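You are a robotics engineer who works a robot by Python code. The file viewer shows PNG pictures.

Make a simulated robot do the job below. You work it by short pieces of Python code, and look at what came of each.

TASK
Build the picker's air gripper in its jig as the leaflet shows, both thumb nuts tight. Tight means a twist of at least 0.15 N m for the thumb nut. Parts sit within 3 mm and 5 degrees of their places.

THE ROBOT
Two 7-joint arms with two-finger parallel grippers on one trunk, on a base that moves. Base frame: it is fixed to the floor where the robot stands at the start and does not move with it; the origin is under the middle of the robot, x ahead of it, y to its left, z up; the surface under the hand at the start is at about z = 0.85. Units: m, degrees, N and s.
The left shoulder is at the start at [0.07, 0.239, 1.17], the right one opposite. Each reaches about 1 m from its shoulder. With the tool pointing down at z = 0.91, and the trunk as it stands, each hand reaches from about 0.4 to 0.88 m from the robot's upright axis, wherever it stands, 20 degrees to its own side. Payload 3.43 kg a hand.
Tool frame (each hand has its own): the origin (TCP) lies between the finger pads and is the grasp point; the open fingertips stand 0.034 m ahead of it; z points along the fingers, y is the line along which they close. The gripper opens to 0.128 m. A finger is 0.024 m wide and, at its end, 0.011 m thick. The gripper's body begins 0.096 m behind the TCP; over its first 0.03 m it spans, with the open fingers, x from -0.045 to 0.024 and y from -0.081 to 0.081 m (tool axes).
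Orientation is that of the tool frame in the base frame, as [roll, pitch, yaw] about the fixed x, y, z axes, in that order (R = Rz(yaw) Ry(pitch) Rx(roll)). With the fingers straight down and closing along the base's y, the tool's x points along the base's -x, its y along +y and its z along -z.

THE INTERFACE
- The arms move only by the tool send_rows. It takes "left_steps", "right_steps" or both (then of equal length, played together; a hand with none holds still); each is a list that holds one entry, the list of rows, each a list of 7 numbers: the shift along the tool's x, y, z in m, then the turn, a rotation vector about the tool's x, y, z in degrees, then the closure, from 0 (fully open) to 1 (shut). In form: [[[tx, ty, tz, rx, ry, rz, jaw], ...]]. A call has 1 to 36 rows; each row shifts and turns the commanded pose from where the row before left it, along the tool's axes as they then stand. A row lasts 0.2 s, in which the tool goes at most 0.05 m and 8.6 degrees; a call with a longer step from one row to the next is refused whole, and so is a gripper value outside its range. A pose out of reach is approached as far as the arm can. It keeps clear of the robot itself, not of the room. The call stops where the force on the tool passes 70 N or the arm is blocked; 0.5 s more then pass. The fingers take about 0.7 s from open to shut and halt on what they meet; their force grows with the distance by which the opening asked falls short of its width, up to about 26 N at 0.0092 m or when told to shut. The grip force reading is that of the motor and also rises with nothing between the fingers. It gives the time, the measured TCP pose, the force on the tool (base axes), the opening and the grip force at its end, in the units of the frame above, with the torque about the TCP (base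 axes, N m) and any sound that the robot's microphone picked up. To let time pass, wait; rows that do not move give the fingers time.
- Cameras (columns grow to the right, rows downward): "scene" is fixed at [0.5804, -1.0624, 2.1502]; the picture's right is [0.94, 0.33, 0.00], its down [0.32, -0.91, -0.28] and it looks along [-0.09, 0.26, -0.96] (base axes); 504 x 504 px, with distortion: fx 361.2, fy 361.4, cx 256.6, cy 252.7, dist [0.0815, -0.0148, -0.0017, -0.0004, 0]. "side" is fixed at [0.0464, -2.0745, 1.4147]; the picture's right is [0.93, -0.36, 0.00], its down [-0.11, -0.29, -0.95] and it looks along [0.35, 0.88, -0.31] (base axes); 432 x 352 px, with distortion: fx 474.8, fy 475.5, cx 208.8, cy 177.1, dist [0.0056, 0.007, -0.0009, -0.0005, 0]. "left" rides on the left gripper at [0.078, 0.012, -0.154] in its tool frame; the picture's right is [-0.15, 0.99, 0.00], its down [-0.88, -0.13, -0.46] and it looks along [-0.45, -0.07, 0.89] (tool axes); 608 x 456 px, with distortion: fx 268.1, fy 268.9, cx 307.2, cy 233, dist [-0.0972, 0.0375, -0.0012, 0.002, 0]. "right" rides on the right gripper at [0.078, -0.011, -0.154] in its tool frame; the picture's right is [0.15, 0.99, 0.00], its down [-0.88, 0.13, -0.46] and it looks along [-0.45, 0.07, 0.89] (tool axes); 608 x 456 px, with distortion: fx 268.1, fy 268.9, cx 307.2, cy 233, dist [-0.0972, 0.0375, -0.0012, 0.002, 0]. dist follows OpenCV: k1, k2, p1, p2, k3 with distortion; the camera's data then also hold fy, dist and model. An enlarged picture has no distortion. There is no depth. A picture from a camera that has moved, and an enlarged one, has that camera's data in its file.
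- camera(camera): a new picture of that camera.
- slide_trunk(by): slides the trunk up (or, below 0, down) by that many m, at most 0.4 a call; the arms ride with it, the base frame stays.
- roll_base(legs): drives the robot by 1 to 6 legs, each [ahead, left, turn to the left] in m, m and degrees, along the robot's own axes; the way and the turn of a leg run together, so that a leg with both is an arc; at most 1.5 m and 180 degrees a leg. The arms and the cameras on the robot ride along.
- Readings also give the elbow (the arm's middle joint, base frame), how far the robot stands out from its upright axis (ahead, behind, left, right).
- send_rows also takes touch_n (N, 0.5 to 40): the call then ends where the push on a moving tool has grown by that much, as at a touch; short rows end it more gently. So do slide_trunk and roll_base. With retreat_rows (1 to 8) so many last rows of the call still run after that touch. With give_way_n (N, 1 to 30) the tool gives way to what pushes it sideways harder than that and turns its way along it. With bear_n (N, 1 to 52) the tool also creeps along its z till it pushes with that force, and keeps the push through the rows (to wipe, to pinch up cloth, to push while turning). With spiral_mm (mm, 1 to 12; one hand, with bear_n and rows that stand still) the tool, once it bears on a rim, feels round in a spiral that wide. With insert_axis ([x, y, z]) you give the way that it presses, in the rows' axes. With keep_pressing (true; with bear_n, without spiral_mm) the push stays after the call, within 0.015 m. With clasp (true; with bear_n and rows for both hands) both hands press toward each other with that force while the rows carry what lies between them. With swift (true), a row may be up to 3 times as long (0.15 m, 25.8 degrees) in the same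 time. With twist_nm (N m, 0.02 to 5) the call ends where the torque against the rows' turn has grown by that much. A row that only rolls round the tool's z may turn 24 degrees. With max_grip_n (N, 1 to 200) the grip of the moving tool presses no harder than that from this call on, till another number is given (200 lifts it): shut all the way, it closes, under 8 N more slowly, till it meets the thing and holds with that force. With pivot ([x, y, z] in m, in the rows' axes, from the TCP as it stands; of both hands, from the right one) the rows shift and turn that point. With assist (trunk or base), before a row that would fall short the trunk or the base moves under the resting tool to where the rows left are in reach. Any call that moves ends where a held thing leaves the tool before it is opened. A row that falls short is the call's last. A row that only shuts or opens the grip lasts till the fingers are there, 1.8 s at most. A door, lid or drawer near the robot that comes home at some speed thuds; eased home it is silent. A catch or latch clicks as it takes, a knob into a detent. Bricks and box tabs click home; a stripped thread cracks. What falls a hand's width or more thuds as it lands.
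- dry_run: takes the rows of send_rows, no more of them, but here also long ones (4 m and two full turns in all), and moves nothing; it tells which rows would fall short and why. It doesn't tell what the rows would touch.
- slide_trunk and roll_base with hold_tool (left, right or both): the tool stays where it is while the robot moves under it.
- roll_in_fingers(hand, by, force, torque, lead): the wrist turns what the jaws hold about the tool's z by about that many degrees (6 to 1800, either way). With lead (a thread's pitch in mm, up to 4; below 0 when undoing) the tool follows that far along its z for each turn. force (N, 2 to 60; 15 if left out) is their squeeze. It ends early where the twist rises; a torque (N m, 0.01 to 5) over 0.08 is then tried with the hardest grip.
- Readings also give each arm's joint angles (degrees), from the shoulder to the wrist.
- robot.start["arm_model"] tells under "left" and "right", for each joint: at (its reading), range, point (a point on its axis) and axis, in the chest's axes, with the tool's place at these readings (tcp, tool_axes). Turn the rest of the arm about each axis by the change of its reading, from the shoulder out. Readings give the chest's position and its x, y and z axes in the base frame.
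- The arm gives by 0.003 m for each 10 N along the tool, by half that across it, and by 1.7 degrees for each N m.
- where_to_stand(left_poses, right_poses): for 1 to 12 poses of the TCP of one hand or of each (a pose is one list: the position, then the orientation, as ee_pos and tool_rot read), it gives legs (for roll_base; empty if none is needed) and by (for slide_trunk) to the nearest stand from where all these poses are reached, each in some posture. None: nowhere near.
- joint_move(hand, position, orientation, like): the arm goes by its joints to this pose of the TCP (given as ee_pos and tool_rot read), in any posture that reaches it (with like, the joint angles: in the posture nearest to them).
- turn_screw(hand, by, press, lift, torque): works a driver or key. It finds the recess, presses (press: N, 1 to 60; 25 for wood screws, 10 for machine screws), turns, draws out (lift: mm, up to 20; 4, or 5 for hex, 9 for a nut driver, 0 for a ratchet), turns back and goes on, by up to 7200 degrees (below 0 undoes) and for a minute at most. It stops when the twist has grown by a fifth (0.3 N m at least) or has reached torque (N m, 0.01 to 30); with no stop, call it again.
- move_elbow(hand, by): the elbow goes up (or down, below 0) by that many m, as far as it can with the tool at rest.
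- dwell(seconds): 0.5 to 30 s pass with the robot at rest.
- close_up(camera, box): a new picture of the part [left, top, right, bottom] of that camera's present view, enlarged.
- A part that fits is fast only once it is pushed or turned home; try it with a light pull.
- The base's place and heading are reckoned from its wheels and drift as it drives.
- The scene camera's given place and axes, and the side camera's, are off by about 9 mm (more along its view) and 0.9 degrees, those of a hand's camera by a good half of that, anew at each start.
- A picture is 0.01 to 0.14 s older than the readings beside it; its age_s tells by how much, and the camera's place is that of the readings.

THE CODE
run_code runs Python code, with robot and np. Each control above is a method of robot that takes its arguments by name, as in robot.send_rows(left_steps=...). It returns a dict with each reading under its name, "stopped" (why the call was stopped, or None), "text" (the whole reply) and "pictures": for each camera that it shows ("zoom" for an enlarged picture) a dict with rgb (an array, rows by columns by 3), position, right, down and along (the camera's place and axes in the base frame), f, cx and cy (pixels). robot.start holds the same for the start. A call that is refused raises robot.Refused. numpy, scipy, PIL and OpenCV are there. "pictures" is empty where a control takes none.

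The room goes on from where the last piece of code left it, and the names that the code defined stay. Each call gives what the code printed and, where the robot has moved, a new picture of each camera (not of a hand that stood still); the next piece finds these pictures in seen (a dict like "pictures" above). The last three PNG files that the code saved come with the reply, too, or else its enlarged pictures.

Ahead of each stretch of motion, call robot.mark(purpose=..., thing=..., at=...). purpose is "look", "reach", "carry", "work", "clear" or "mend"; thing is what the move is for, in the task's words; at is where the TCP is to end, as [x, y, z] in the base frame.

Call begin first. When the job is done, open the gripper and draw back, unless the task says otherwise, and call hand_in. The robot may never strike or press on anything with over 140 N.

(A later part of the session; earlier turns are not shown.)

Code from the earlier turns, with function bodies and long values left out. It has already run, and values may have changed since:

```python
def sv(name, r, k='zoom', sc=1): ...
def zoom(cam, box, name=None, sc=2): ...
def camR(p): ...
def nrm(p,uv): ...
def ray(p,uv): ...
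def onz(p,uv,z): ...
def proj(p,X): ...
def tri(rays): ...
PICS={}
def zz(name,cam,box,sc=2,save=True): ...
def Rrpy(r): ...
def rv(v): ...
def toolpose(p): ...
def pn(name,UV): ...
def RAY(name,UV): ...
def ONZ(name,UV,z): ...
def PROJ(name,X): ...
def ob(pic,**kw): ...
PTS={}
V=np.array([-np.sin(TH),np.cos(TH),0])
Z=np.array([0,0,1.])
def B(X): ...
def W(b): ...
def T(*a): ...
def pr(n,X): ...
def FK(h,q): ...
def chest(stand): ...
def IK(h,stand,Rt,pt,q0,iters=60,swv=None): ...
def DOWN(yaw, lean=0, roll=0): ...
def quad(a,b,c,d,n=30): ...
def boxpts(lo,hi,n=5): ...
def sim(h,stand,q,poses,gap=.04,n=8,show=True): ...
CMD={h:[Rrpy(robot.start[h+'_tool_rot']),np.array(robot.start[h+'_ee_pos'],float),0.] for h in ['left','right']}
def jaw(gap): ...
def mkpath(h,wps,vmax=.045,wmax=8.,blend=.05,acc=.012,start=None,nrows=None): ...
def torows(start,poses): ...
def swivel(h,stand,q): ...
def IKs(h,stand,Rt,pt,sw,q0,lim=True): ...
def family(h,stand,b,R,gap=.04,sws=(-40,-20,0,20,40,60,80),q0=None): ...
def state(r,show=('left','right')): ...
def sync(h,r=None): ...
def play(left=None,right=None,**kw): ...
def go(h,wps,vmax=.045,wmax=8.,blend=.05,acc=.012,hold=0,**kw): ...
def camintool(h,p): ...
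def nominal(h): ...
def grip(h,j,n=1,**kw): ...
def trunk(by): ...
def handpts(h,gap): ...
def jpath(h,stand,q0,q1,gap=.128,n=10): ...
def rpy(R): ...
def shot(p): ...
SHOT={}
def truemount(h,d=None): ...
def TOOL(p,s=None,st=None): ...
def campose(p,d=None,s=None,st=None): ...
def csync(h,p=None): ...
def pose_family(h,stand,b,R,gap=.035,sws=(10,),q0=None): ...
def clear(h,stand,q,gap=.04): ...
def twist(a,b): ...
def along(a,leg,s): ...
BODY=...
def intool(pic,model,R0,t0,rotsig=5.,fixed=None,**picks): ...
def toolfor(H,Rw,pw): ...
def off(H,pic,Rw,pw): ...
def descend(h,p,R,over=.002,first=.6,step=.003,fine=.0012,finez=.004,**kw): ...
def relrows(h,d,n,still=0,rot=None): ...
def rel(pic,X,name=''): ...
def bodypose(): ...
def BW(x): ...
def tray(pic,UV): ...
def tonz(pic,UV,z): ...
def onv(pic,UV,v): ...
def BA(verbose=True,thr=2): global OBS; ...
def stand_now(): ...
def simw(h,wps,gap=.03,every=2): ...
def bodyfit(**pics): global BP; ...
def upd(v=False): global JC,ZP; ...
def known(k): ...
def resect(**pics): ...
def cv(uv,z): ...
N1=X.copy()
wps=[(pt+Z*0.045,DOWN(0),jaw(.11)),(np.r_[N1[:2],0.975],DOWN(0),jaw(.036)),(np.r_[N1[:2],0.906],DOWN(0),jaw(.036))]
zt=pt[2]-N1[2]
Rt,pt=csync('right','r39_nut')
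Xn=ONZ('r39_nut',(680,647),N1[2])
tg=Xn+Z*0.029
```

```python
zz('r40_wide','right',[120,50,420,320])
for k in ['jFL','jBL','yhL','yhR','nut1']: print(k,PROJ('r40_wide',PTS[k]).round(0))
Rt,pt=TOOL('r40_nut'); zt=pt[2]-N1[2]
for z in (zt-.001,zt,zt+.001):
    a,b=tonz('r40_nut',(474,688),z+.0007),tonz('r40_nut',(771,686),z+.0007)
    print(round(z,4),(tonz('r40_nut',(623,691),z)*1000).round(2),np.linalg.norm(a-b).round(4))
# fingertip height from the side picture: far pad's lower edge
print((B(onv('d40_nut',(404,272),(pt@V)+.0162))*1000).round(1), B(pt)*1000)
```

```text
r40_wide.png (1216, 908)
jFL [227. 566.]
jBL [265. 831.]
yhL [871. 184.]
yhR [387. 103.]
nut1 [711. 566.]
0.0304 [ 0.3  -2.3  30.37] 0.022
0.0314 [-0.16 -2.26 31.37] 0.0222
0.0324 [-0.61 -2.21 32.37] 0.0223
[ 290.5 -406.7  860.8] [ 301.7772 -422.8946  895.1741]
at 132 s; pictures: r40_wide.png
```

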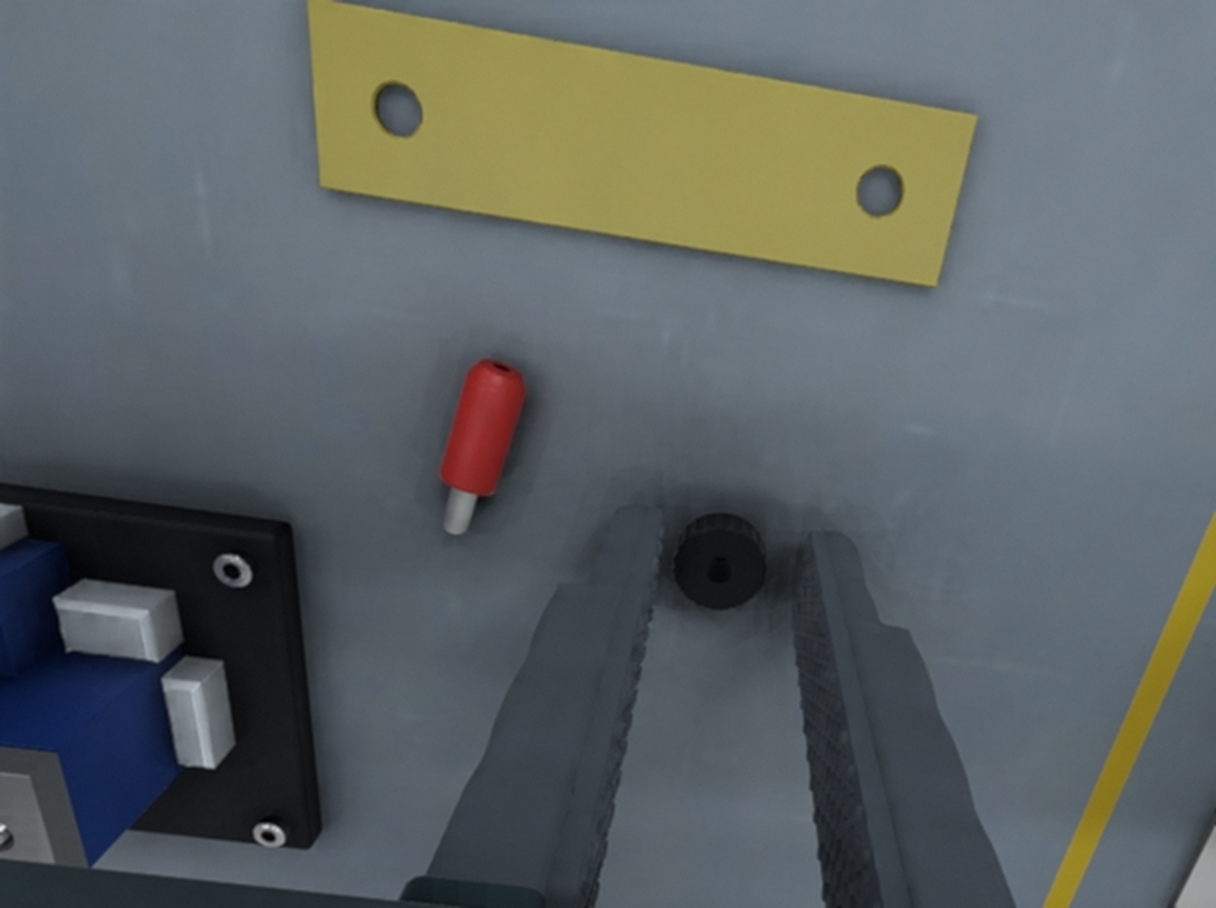

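```python
resect(r40_wide=dict(jFL=(232,570),jBL=(269,834),yhL=(880,190),yhR=(398,108)),r40_nut=dict(nut1=(623,691)))
rel('r40_nut',N1,'nut')
Rt,pt=csync('right','r40_nut')
r=play(right=relrows('right',W((0.0,-0.0020,-0.0023)),2,still=1))
r=grip('right',1.0,max_grip_n=6)
zz('r41_nut','right',[240,150,360,240]); zz('d41_nut','side',[104,181,120,194],sc=2.5)
```

```text
resect [-0.5 -2.2 -0.7] [0.06 0.05 0.09] rms 0.86 max 1.5
nut minus tool, uv mm [ -0.07  -2.41 -30.69] tool tilt [ 0.03 -0.09  0.11]
t 132.7 stopped: None | chest [0.006, -0.9524, 1.3637]
  extra {"right joints allow a turn about the tool's z of": [250.0, -90.0]}
  right uv [ 0.2942 -0.4265  0.8933] -cmd mm [-7.1  0.6  1.1] rot-cmd [-0.03  0.09  0.09] gap 0.0324 grip 0.1 F [-0.6  0.2  0.1] T [-0.01, -0.02, -0.02]
     q [73.9, -8.2, -103.1, 53.0, -97.0, 71.8, -74.2] elbow [ 0.349 -0.746  1.238] sw 4
t 134.2 stopped: None | chest [0.0061, -0.9524, 1.3637]
  extra {"right joints allow a turn about the tool's z of": [250.0, -90.0]}
  right uv [ 0.2947 -0.4271  0.8909] -cmd mm [-6.6 -0.  -1.3] rot-cmd [ 0.17  0.09 -0.01] gap 0.0211 grip 7.4 F [-0.5  0.5  0.2] T [0.01, 0.01, 0.0]
     q [73.8, -8.0, -103.1, 53.2, -97.0, 71.6, -74.1] elbow [ 0.351 -0.745  1.239] sw 4
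r41_nut.png (1216, 908)
d41_nut.png (1080, 872)
at 134 s; pictures: scene, right, side, r41_nut.png, d41_nut.png
```

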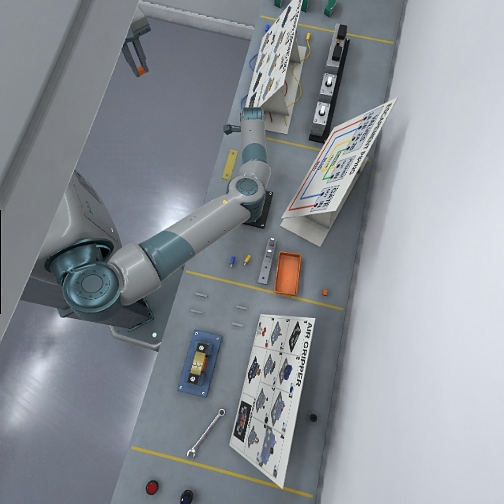

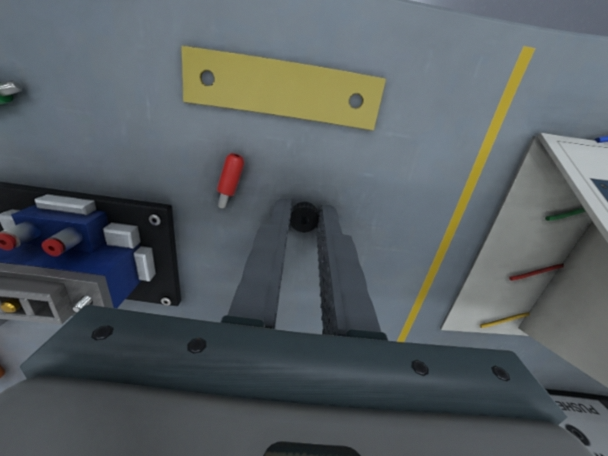

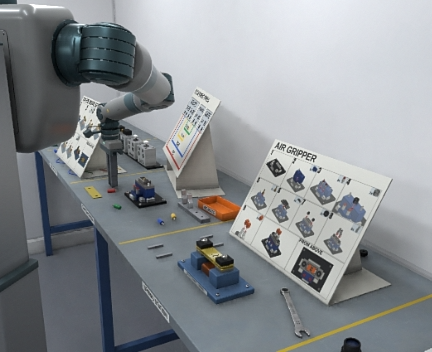

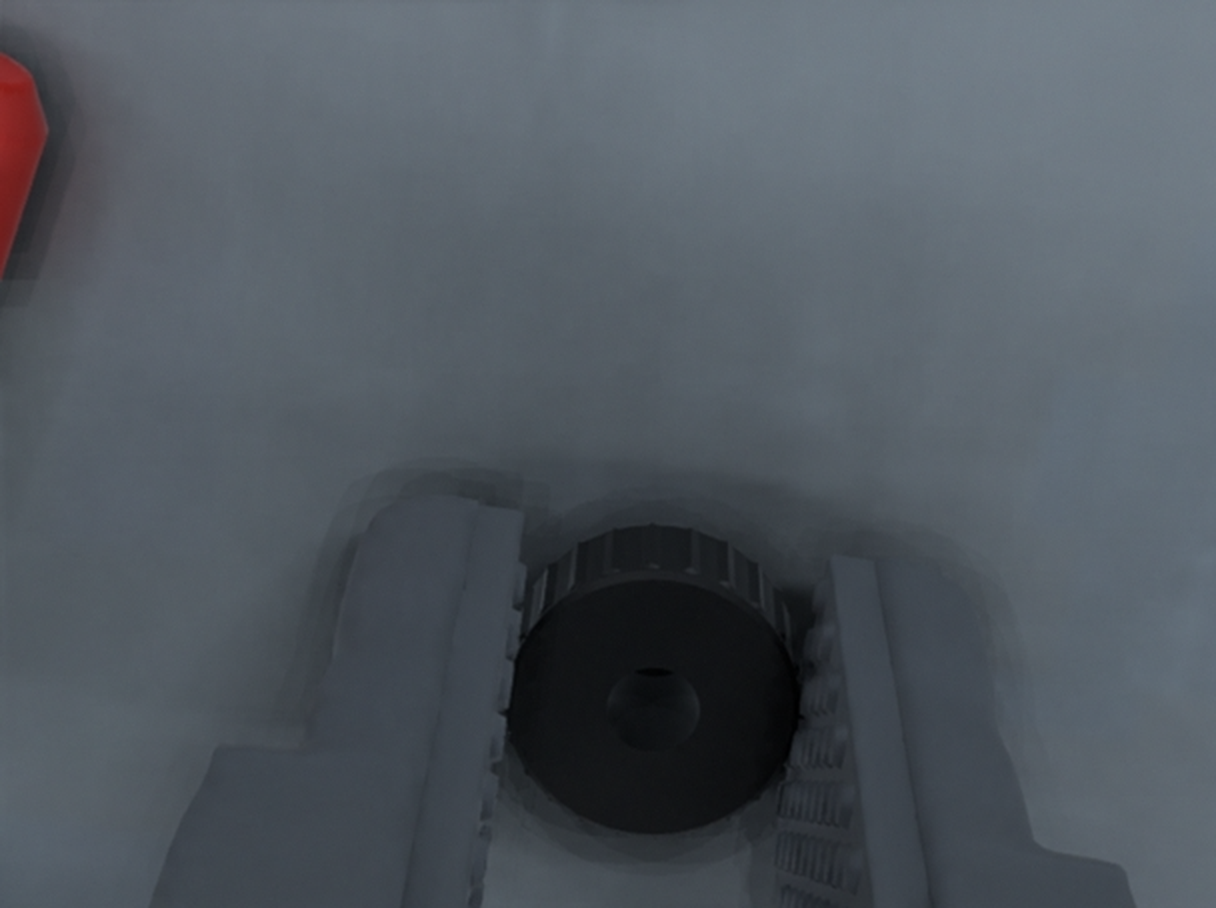

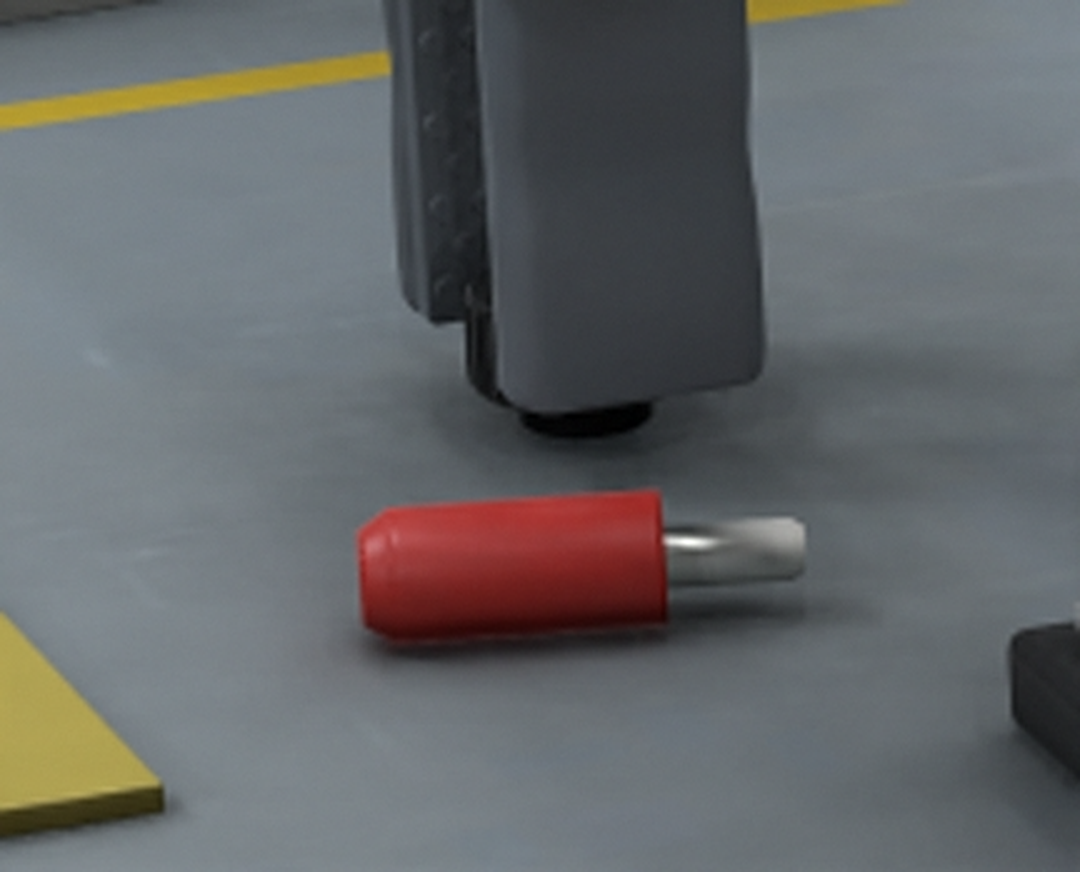

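```python
Rt,pt=TOOL('r41_nut')
ft=onv('d41_nut',(437,322),N1@V+.011); print('tip',(B(ft)*1000).round(1))
zt=0.034-(N1[2]-ft[2]); print('nut top tool z',zt)
hn=tonz('r41_nut',(653,710),zt); print(hn*1000)
SHOT[shot(PICS['r41_nut'])]=np.zeros(6)
Rt,pt=csync('right','r41_nut'); print(B(pt))
CMD['right'][1]=N1+W((0.0005,0,0))-Rt@hn; pt=CMD['right'][1]; print(B(pt))
NH=0.0137
ph=BW((0,37.95,60+5))+Z*NH-DOWN(0)@hn
robot.mark(purpose='carry',thing='thumb nut',at=[float(x) for x in ph-Z*0.005])
r=go('right',[(np.r_[pt[:2],0.99],None,None),(np.r_[ph[:2],0.99],DOWN(0),None),(ph,None,None)],blend=.04,acc=.009,hold=2,max_grip_n=14)
zz('r42_nut','right',[214,130,394,265]); zz('d42','side',[131,169,151,185],sc=2.5)
```

```text
tip [ 290.7 -416.5  858.5]
nut top tool z 0.0286528161963627
[-0.1182  0.0238 28.6528]
[ 0.3021 -0.4272  0.8914]
[ 0.3016 -0.4276  0.8925]
t 136.8 stopped: None | chest [0.0052, -0.9517, 1.3626]
  extra {"right joints allow a turn about the tool's z of": [240.0, -110.0]}
  right uv [ 0.3545 -0.5695  0.9663] -cmd mm [-5.7 -1.1 -1.1] rot-cmd [0.1 0.  0.1] gap 0.0207 grip 12.4 F [-0.5 -0.6 -0.6] T [0.01, -0.02, -0.01]
     q [81.7, 16.2, -102.7, 91.2, -98.9, 75.1, -61.2] elbow [ 0.48  -0.872  1.296] sw 7
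r42_nut.png (1216, 908)
d42.png (1080, 872)
at 137 s; pictures: scene, right, side, r42_nut.png, d42.png
```

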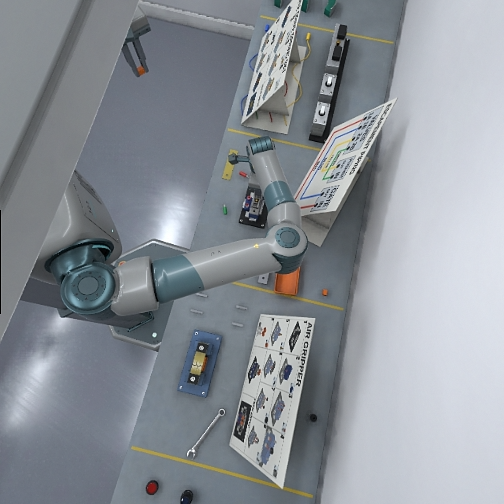

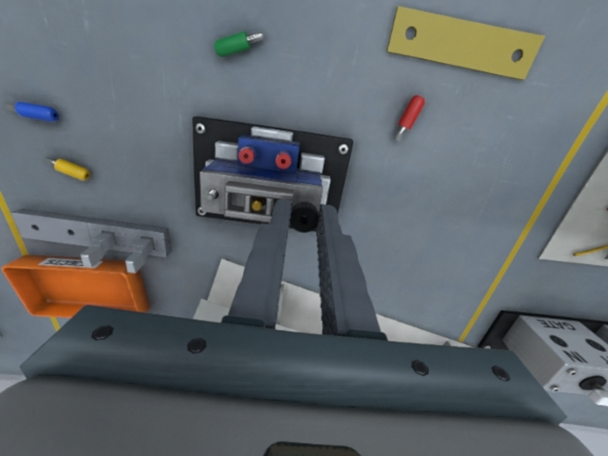

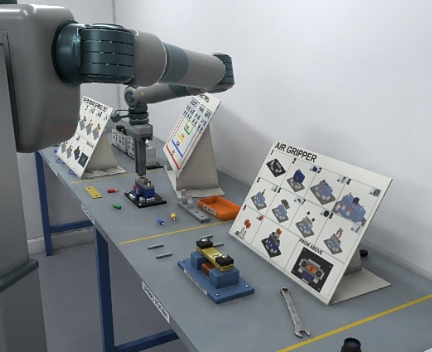

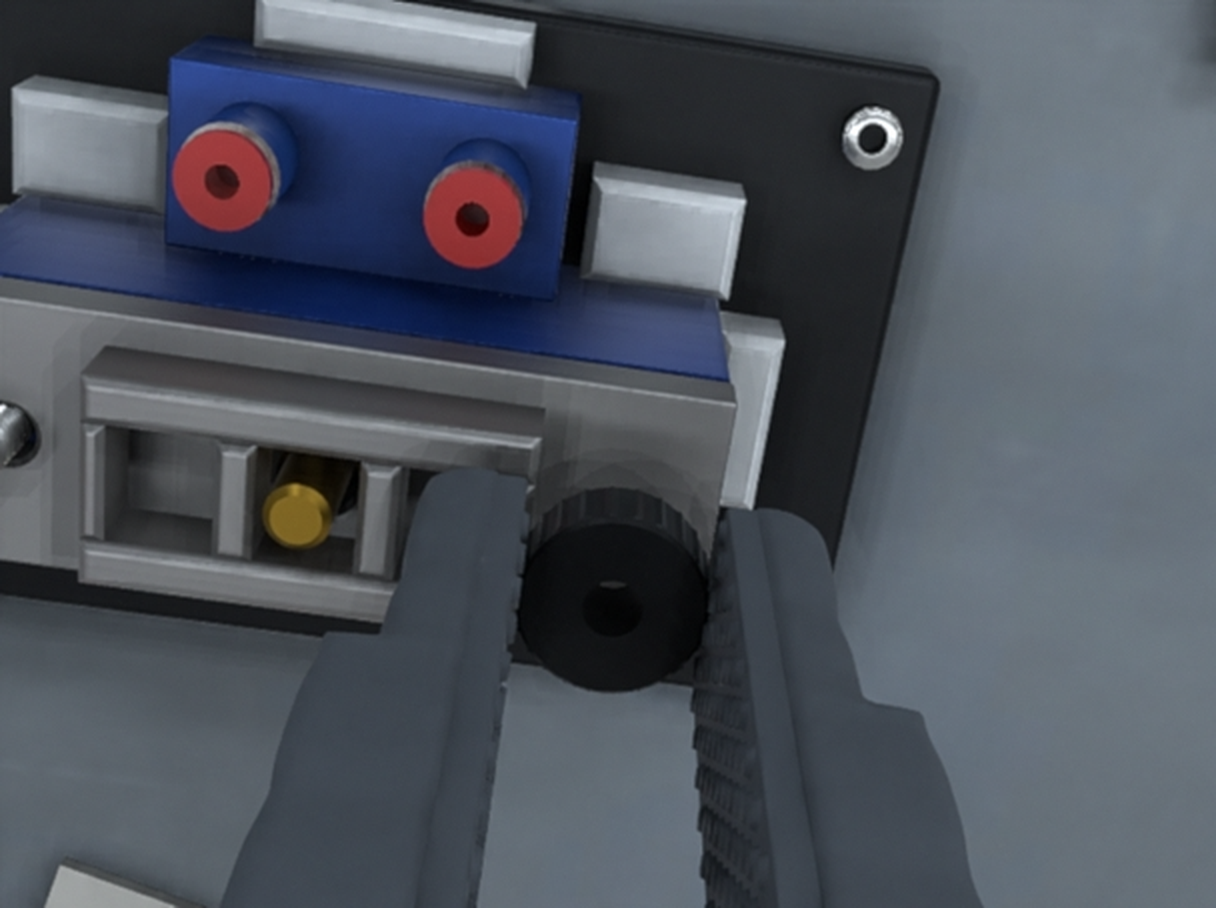

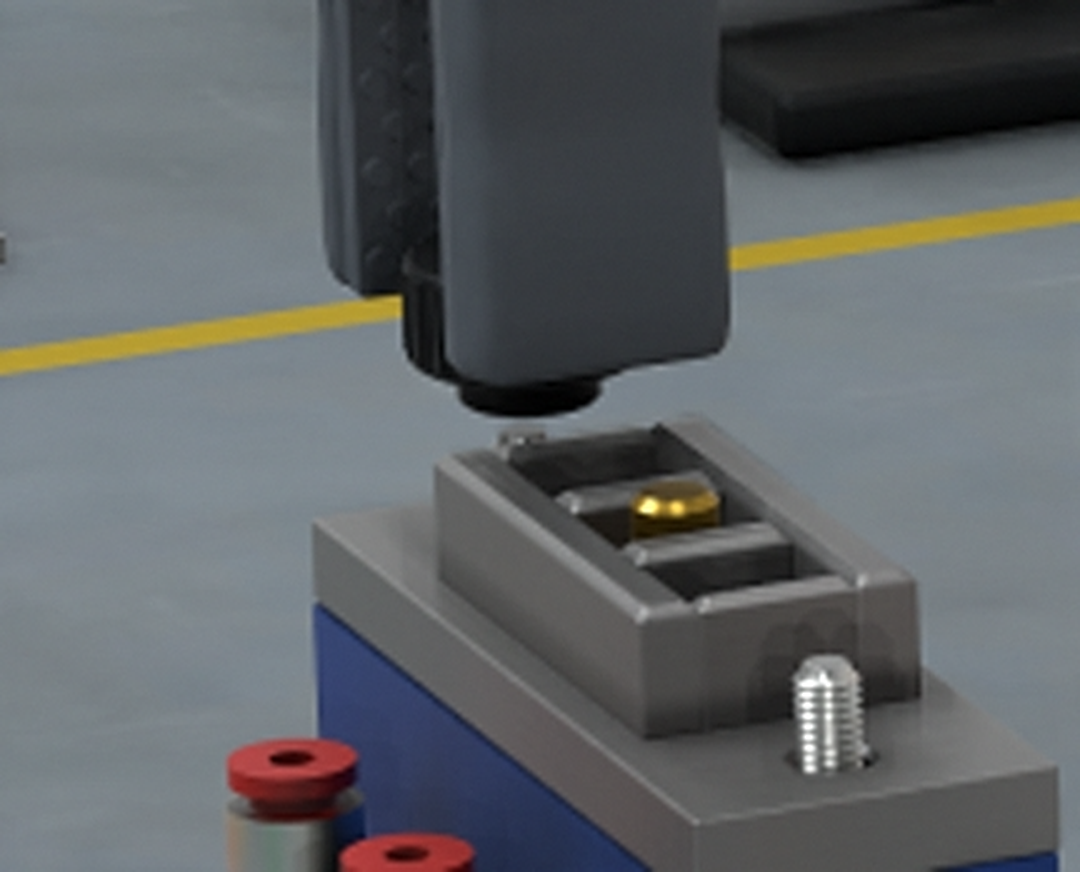

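```python
resect(r42_nut=dict(jFL=(873,138),F_R=(221,181),F_L=(473,218),bTFL=(729,378),bPL=(580,119),bPR=(170,58)))
Rt,pt=TOOL('r42_nut'); hn2=tonz('r42_nut',(612,608),zt); print(hn2*1000)
nb=pt+Rt@(hn2+np.array([0,0,NH])); print('collar bottom minus stud top',(B(nb-BW(BODY['stL']))*1000).round(2))
rel('r42_nut',BW(BODY['stL']),'stud')
print(PROJ('d42',nb),PROJ('d42',BW(BODY['stL'])),PROJ('d42',BW(BODY['stR'])))
```

```text
resect [ 0.1 -0.7  0.3] [0.03 0.02 0.07] rms 0.95 max 2.7
[ 0.0962 -0.0542 28.6528]
collar bottom minus stud top [ 1.05 -1.04  2.57]
stud minus tool, uv mm [ -1.13   1.04 -44.92] tool tilt [ 0.08 -0.02  0.12]
[533.9834 406.9568] [520.3133 432.5795] [825.2063 662.2639]
at 137 s; pictures: none, as the robot has not moved
```

```python
Rt,pt=csync('right','r42_nut')
r=play(right=relrows('right',W((-0.0007,0.0009,-0.002)),2,still=2))
zz('r43_nut','right',[214,130,394,265]); zz('d43','side',[131,169,151,185],sc=2.5)
```

```text
t 137.7 stopped: None | chest [0.0053, -0.9517, 1.3626]
  extra {"right joints allow a turn about the tool's z of": [240.0, -110.0]}
  right uv [ 0.3528 -0.5679  0.9663] -cmd mm [-7.8  0.6  3.3] rot-cmd [ 0.02  0.02 -0.02] gap 0.0207 grip 12.6 F [-1.2 -0.2  0. ] T [0.02, -0.01, -0.02]
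     q [81.6, 16.0, -102.7, 91.2, -98.9, 75.1, -61.0] elbow [ 0.48  -0.869  1.295] sw 7
r43_nut.png (1216, 908)
d43.png (1080, 872)
at 138 s; pictures: scene, side, r43_nut.png, d43.png
```

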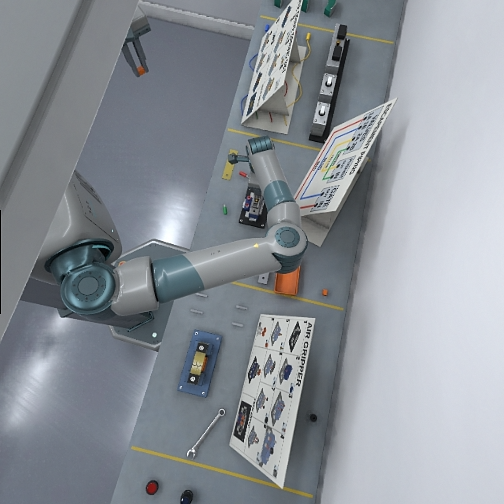

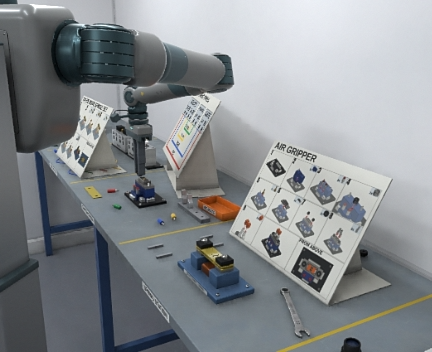

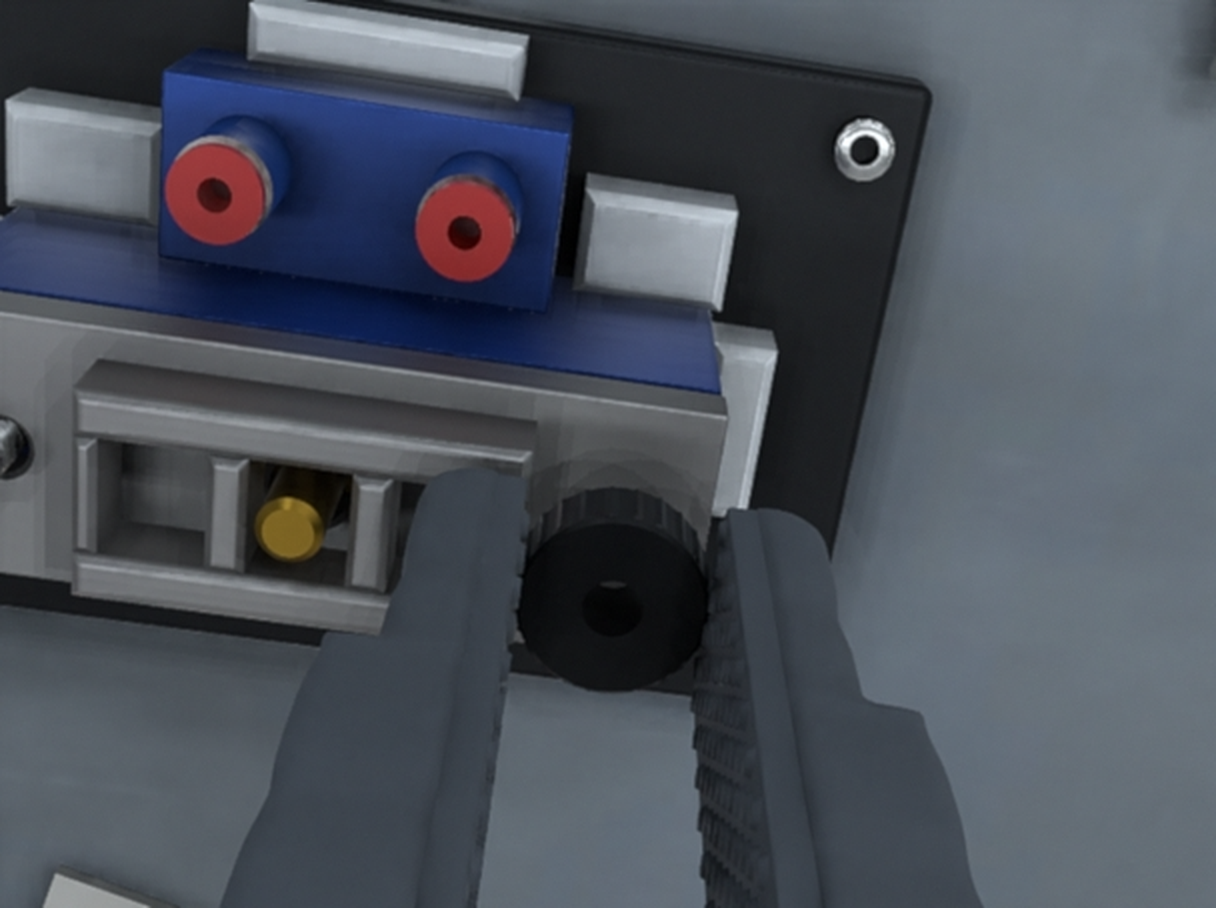

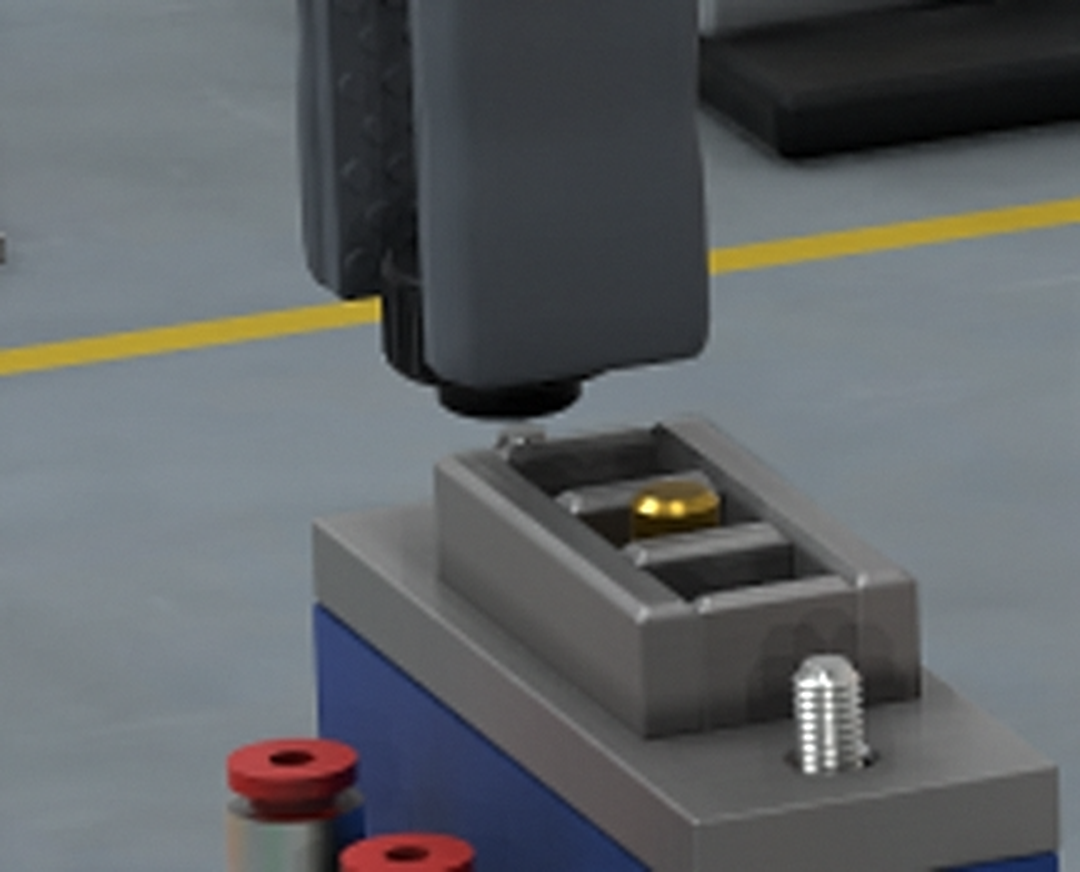

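```python
resect(r43_nut=dict(jFL=(864,150),F_R=(214,195),F_L=(464,232),bTFL=(720,391),bPL=(572,133),bPR=(164,72)))
rel('r43_nut',BW(BODY['stL']),'stud')
Rt,pt=csync('right','r43_nut')
zs=[.001,.002,.003,.004,.005,.006,.007]
r=play(right=[[Rt,pt+W((0.0004,0,0))-Z*z,1.0] for z in zs],touch_n=3)
zz('r44_nut','right',[214,130,394,265]); zz('d44','side',[131,169,151,185],sc=2.5)
```

```text
resect [-0.5  0.2 -0.1] [0.03 0.01 0.04] rms 0.93 max 2.9
stud minus tool, uv mm [  0.74   0.21 -45.26] tool tilt [ 0.07 -0.    0.13]
t 139.2 stopped: stopped in row 5 (right hand): the force on the tool changed by as much as was asked; the commanded pose now lies on the row's line, as far along as the tool got | chest [0.007, -0.9524, 1.3657]
  extra {"right joints allow a turn about the tool's z of": [240.0, -110.0], 'stopped in row 5 (right hand)': "the force on the tool changed by as much as was asked; the commanded pose now lies on the row's line, as far along as the tool got"}
  right uv [ 0.354  -0.5662  0.9622] -cmd mm [-5.9  2.3  3.9] rot-cmd [ 0.03  0.   -0.03] gap 0.0207 grip 12.3 F [-0.2  0.1 -0.9] T [0.03, -0.04, 0.0]
     q [81.0, 15.8, -102.6, 90.5, -99.3, 75.0, -61.4] elbow [ 0.48  -0.87   1.291] sw 6
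time: 139.2
left_ee_pos: [-0.0259, -0.393, 1.2072]
left_tool_rot: [180.0, -0.2, -35.2]
left_force: [0.1, -0.1, 0.3]
left_ft_torque: [0.05, -0.01, 0.0]
left_finger_gap: 0.0194
left_gripper_force: 5.8
left_joint angles: [98.2, 79.2, -83.8, 133.7, -79.1, 99.0, -27.9]
left_elbow: [-0.3621, -0.3881, 1.3894]
right_ee_pos: [0.4131, -0.5247, 0.9622]
right_tool_rot: [179.9, 0.0, -173.7]
right_force: [-0.2, 0.1, -0.9]
right_ft_torque: [0.03, -0.04, 0.0]
right_finger_gap: 0.0207
right_gripper_force: 12.3
right_joint angles: [81.0, 15.8, -102.6, 90.5, -99.3, 75.0, -61.4]
right_elbow: [0.5711, -0.8129, 1.2
r44_nut.png (1216, 908)
d44.png (1080, 872)
at 139 s; pictures: scene, right, side, r44_nut.png, d44.png
```

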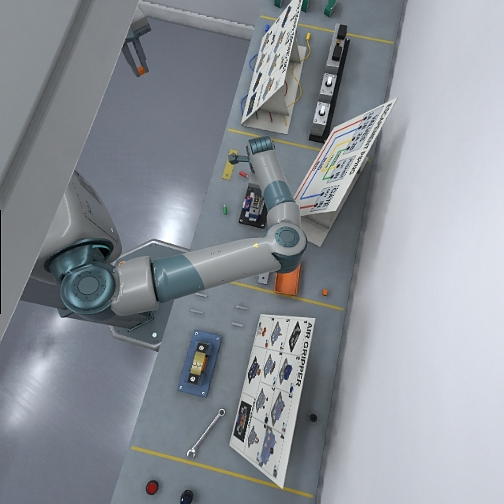

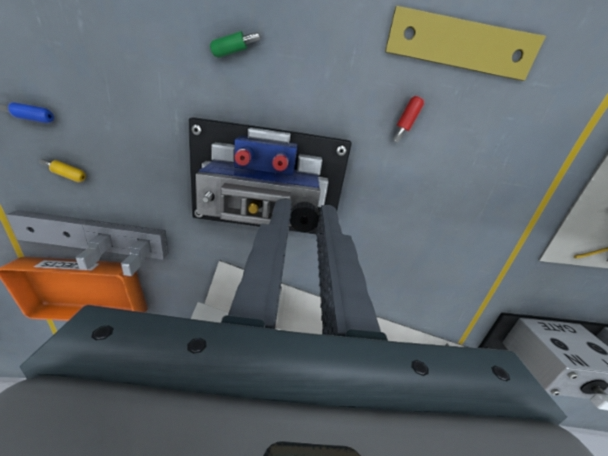

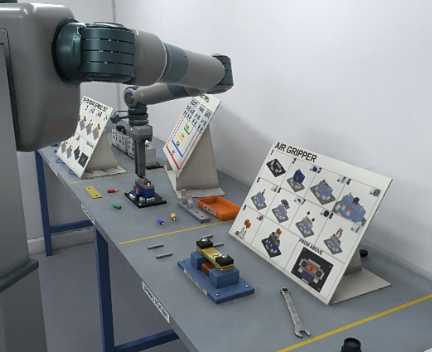

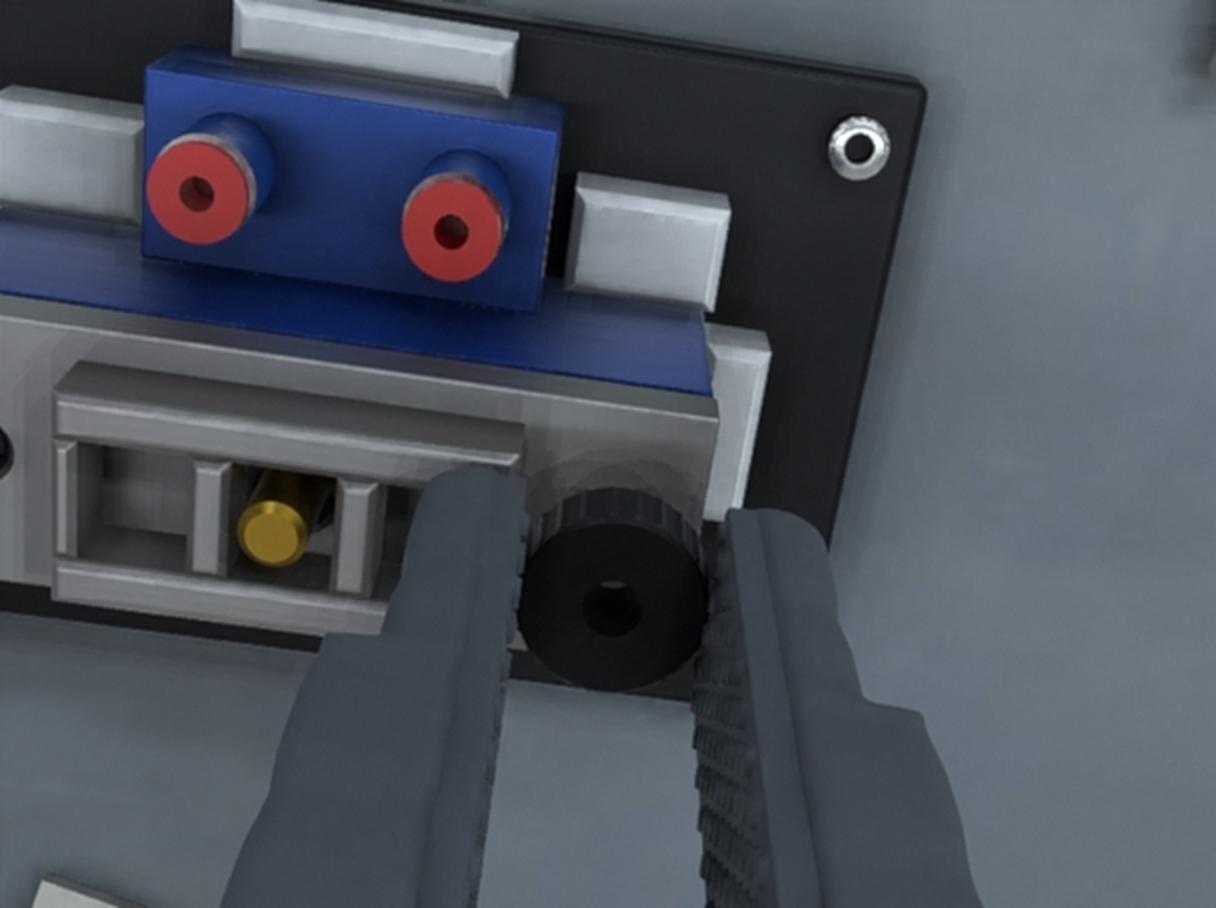

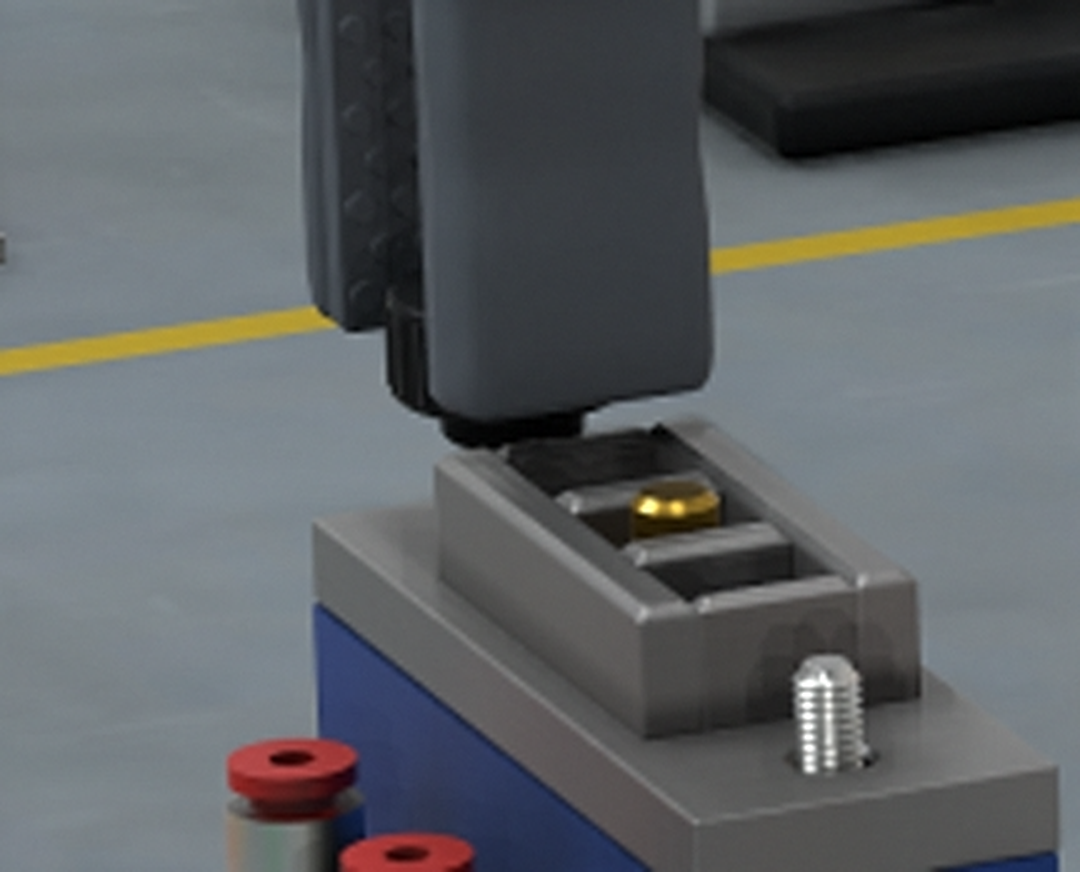

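```python
resect(r44_nut=dict(jFL=(859,148),F_R=(197,193),F_L=(452,231),bTFL=(711,395),bPL=(563,131),bPR=(147,67)))
rel('r44_nut',BW(BODY['stL']),'stud')
print(tonz('r44_nut',(612,608),zt)*1000)
```

```text
resect [-0.6 -0.9 -1. ] [ 0.01 -0.04  0.17] rms 1.19 max 3.6
stud minus tool, uv mm [  0.1   -1.09 -41.68] tool tilt [ 0.1  -0.05  0.24]
[ 0.0962 -0.0542 28.6528]
at 139 s; pictures: none, as the robot has not moved
```

```python
Rt,pt=csync('right','r44_nut')
r=play(right=relrows('right',W((0.0,-0.0011,0)),2,still=3),bear_n=3)
zz('r45_nut','right',[214,130,394,265]); zz('d45','side',[131,169,151,185],sc=2.5)
```

```text
t 140.4 stopped: None | chest [0.0071, -0.9523, 1.3657]
  extra {"right joints allow a turn about the tool's z of": [240.0, -110.0]}
  right uv [ 0.354  -0.569   0.9605] -cmd mm [-6.1 -0.6 -1.2] rot-cmd [-0.   -0.05 -0.14] gap 0.0207 grip 12.4 F [ 2.1 -0.1 -0.7] T [0.01, -0.03, 0.04]
     q [80.8, 15.9, -102.8, 90.7, -99.7, 74.8, -61.1] elbow [ 0.479 -0.873  1.292] sw 7
r45_nut.png (1216, 908)
d45.png (1080, 872)
at 140 s; pictures: scene, side, r45_nut.png, d45.png
```

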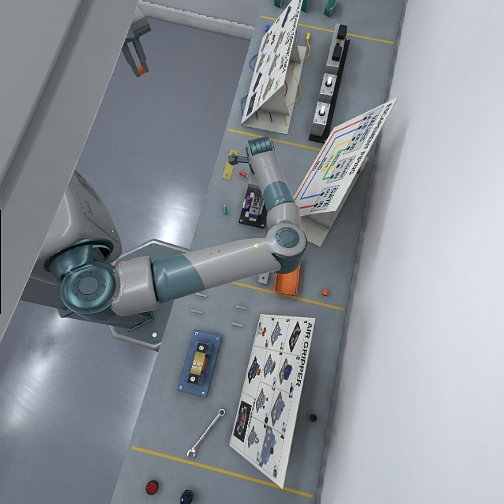

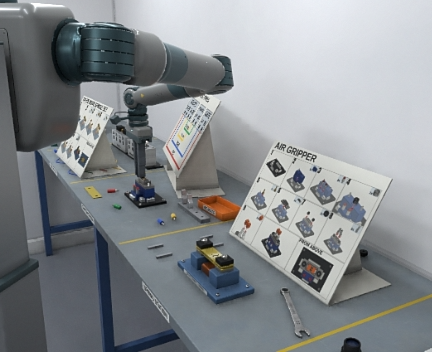

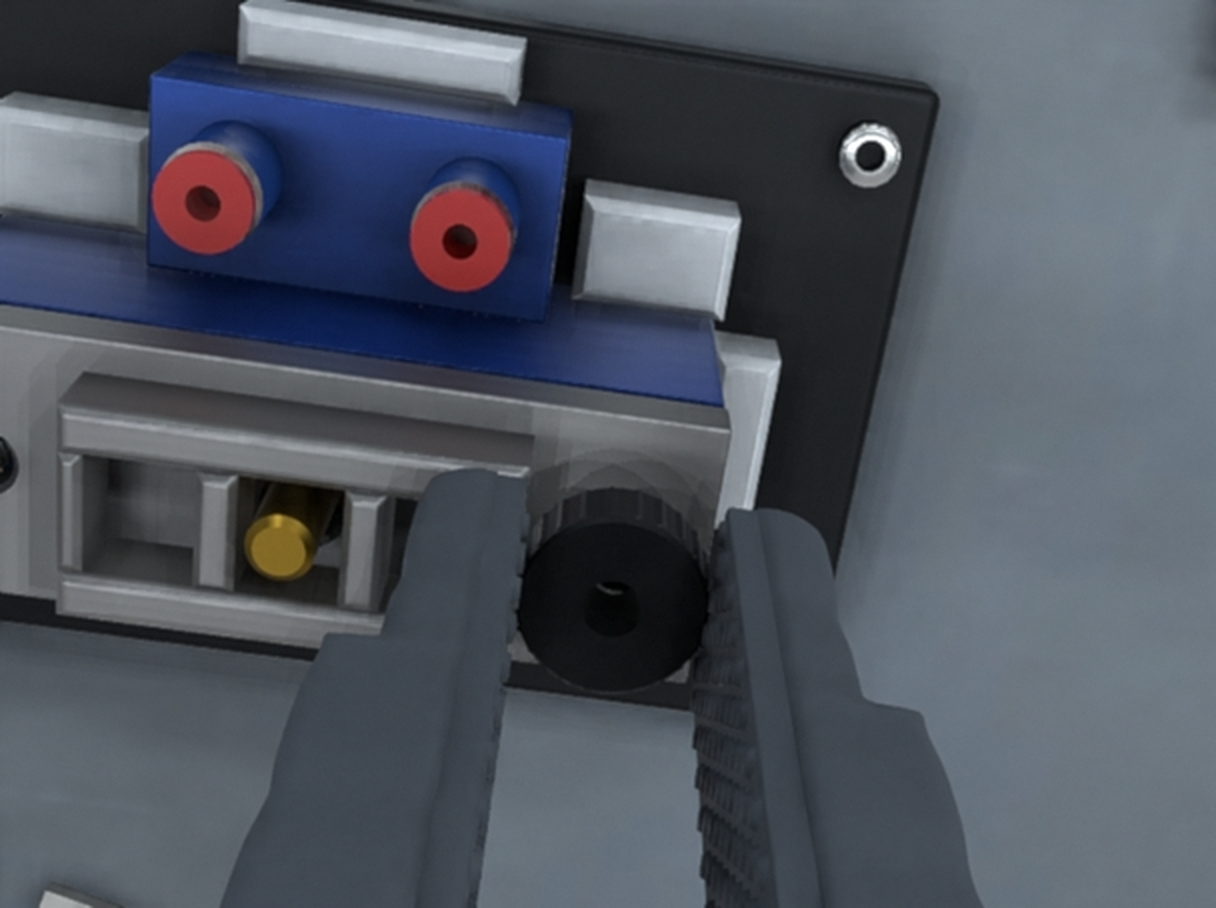

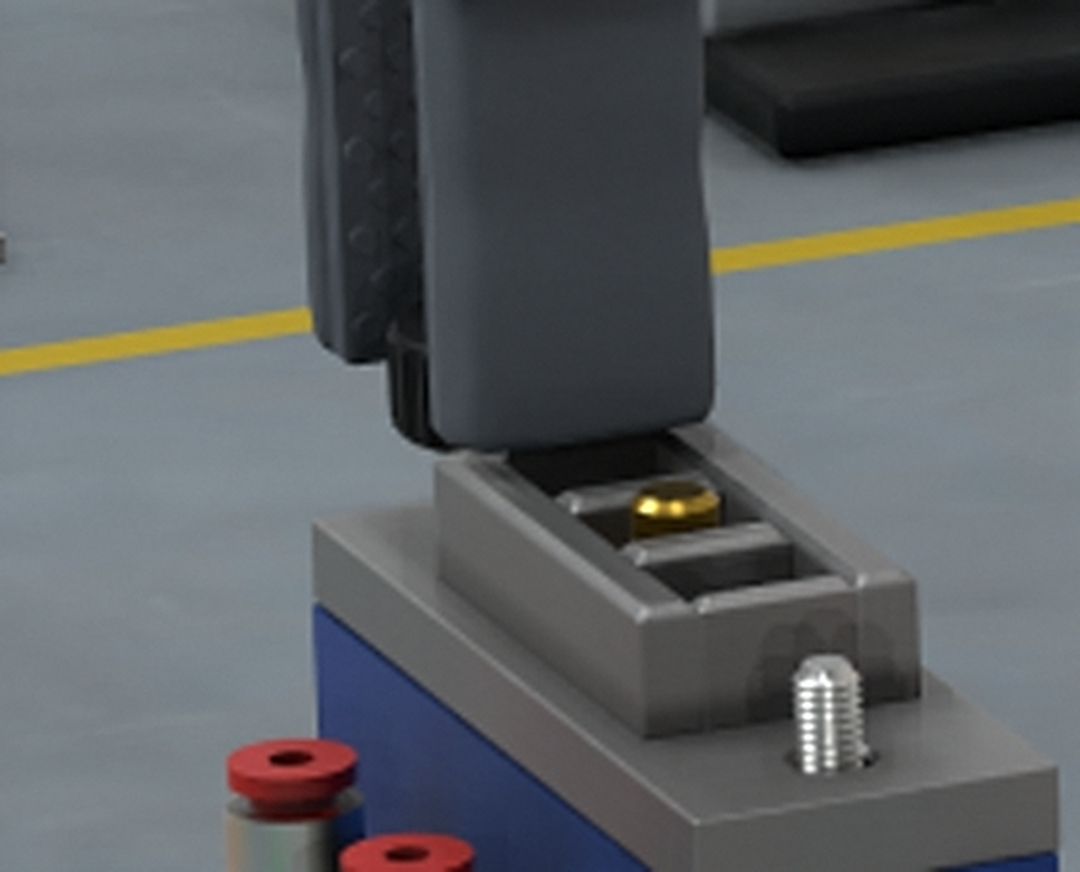

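```python
print(r['text'][-700:])
resect(r45_nut=dict(jFL=(870,155),F_R=(203,203),F_L=(460,241),bTFL=(723,406),bPL=(572,139),bPR=(151,75)))
rel('r45_nut',BW(BODY['stL']),'stud')
Rt,pt=csync('right','r45_nut')
robot.mark(purpose='work',thing='thumb nut',at=[float(x) for x in pt-Z*0.003])
r=play(right=relrows('right',W((0.0003,0,0)),1,still=3),bear_n=4)
zz('r46_nut','right',[214,130,394,265]); zz('d46','side',[131,169,151,185],sc=2.5)
```

```text
elbow: [-0.3621, -0.3881, 1.3894]
right_ee_pos: [0.4134, -0.5274, 0.9605]
right_tool_rot: [179.9, 0.1, -173.7]
right_force: [2.1, 0.1, -0.7]
right_mean force: [1.42, 0.42, 1.31]
right_ft_torque: [0.01, -0.03, 0.04]
right_finger_gap: 0.0207
right_gripper_force: 12.4
right_joint angles: [80.8, 15.9, -102.8, 90.7, -99.7, 74.8, -61.1]
right_elbow: [0.5708, -0.8162, 1.2921]
right joints allow a turn about the tool's z of: [240.0, -110.0]
trunk travel left (down, up): [-0.843, 0.097]
robot x, y, heading: [0.0042, -0.9555, 48.2]
stands out: [0.654, 0.299, 0.73, 0.397]
chest position: [0.0071, -0.9523, 1.3657]
chest axes: [[0.6677, 0.7444, -0.0039], [-0.7445, 0.6677, -0.0015], [0.0015, 0.0039, 1.0]]
resect [-0.2  0.1 -0.5] [ 0.04 -0.01  0.18] rms 1.21 max 3.6
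stud minus tool, uv mm [  0.47   0.24 -38.69] tool tilt [ 0.09 -0.18  0.14]
t 141.4 stopped: None | chest [0.0053, -0.9526, 1.3656]
  extra {"right joints allow a turn about the tool's z of": [240.0, -110.0]}
  right uv [ 0.3526 -0.5685  0.9581] -cmd mm [-7.5  0.1 -0.6] rot-cmd [-0.19  0.17  0.06] gap 0.0207 grip 12.3 F [-0.8  1.6  6.4] T [-0.06, 0.02, -0.04]
     q [80.5, 15.8, -102.8, 90.2, -99.7, 74.7, -61.6] elbow [ 0.481 -0.874  1.288] sw 6
r46_nut.png (1216, 908)
d46.png (1080, 872)
at 141 s; pictures: scene, side, r46_nut.png, d46.png
```

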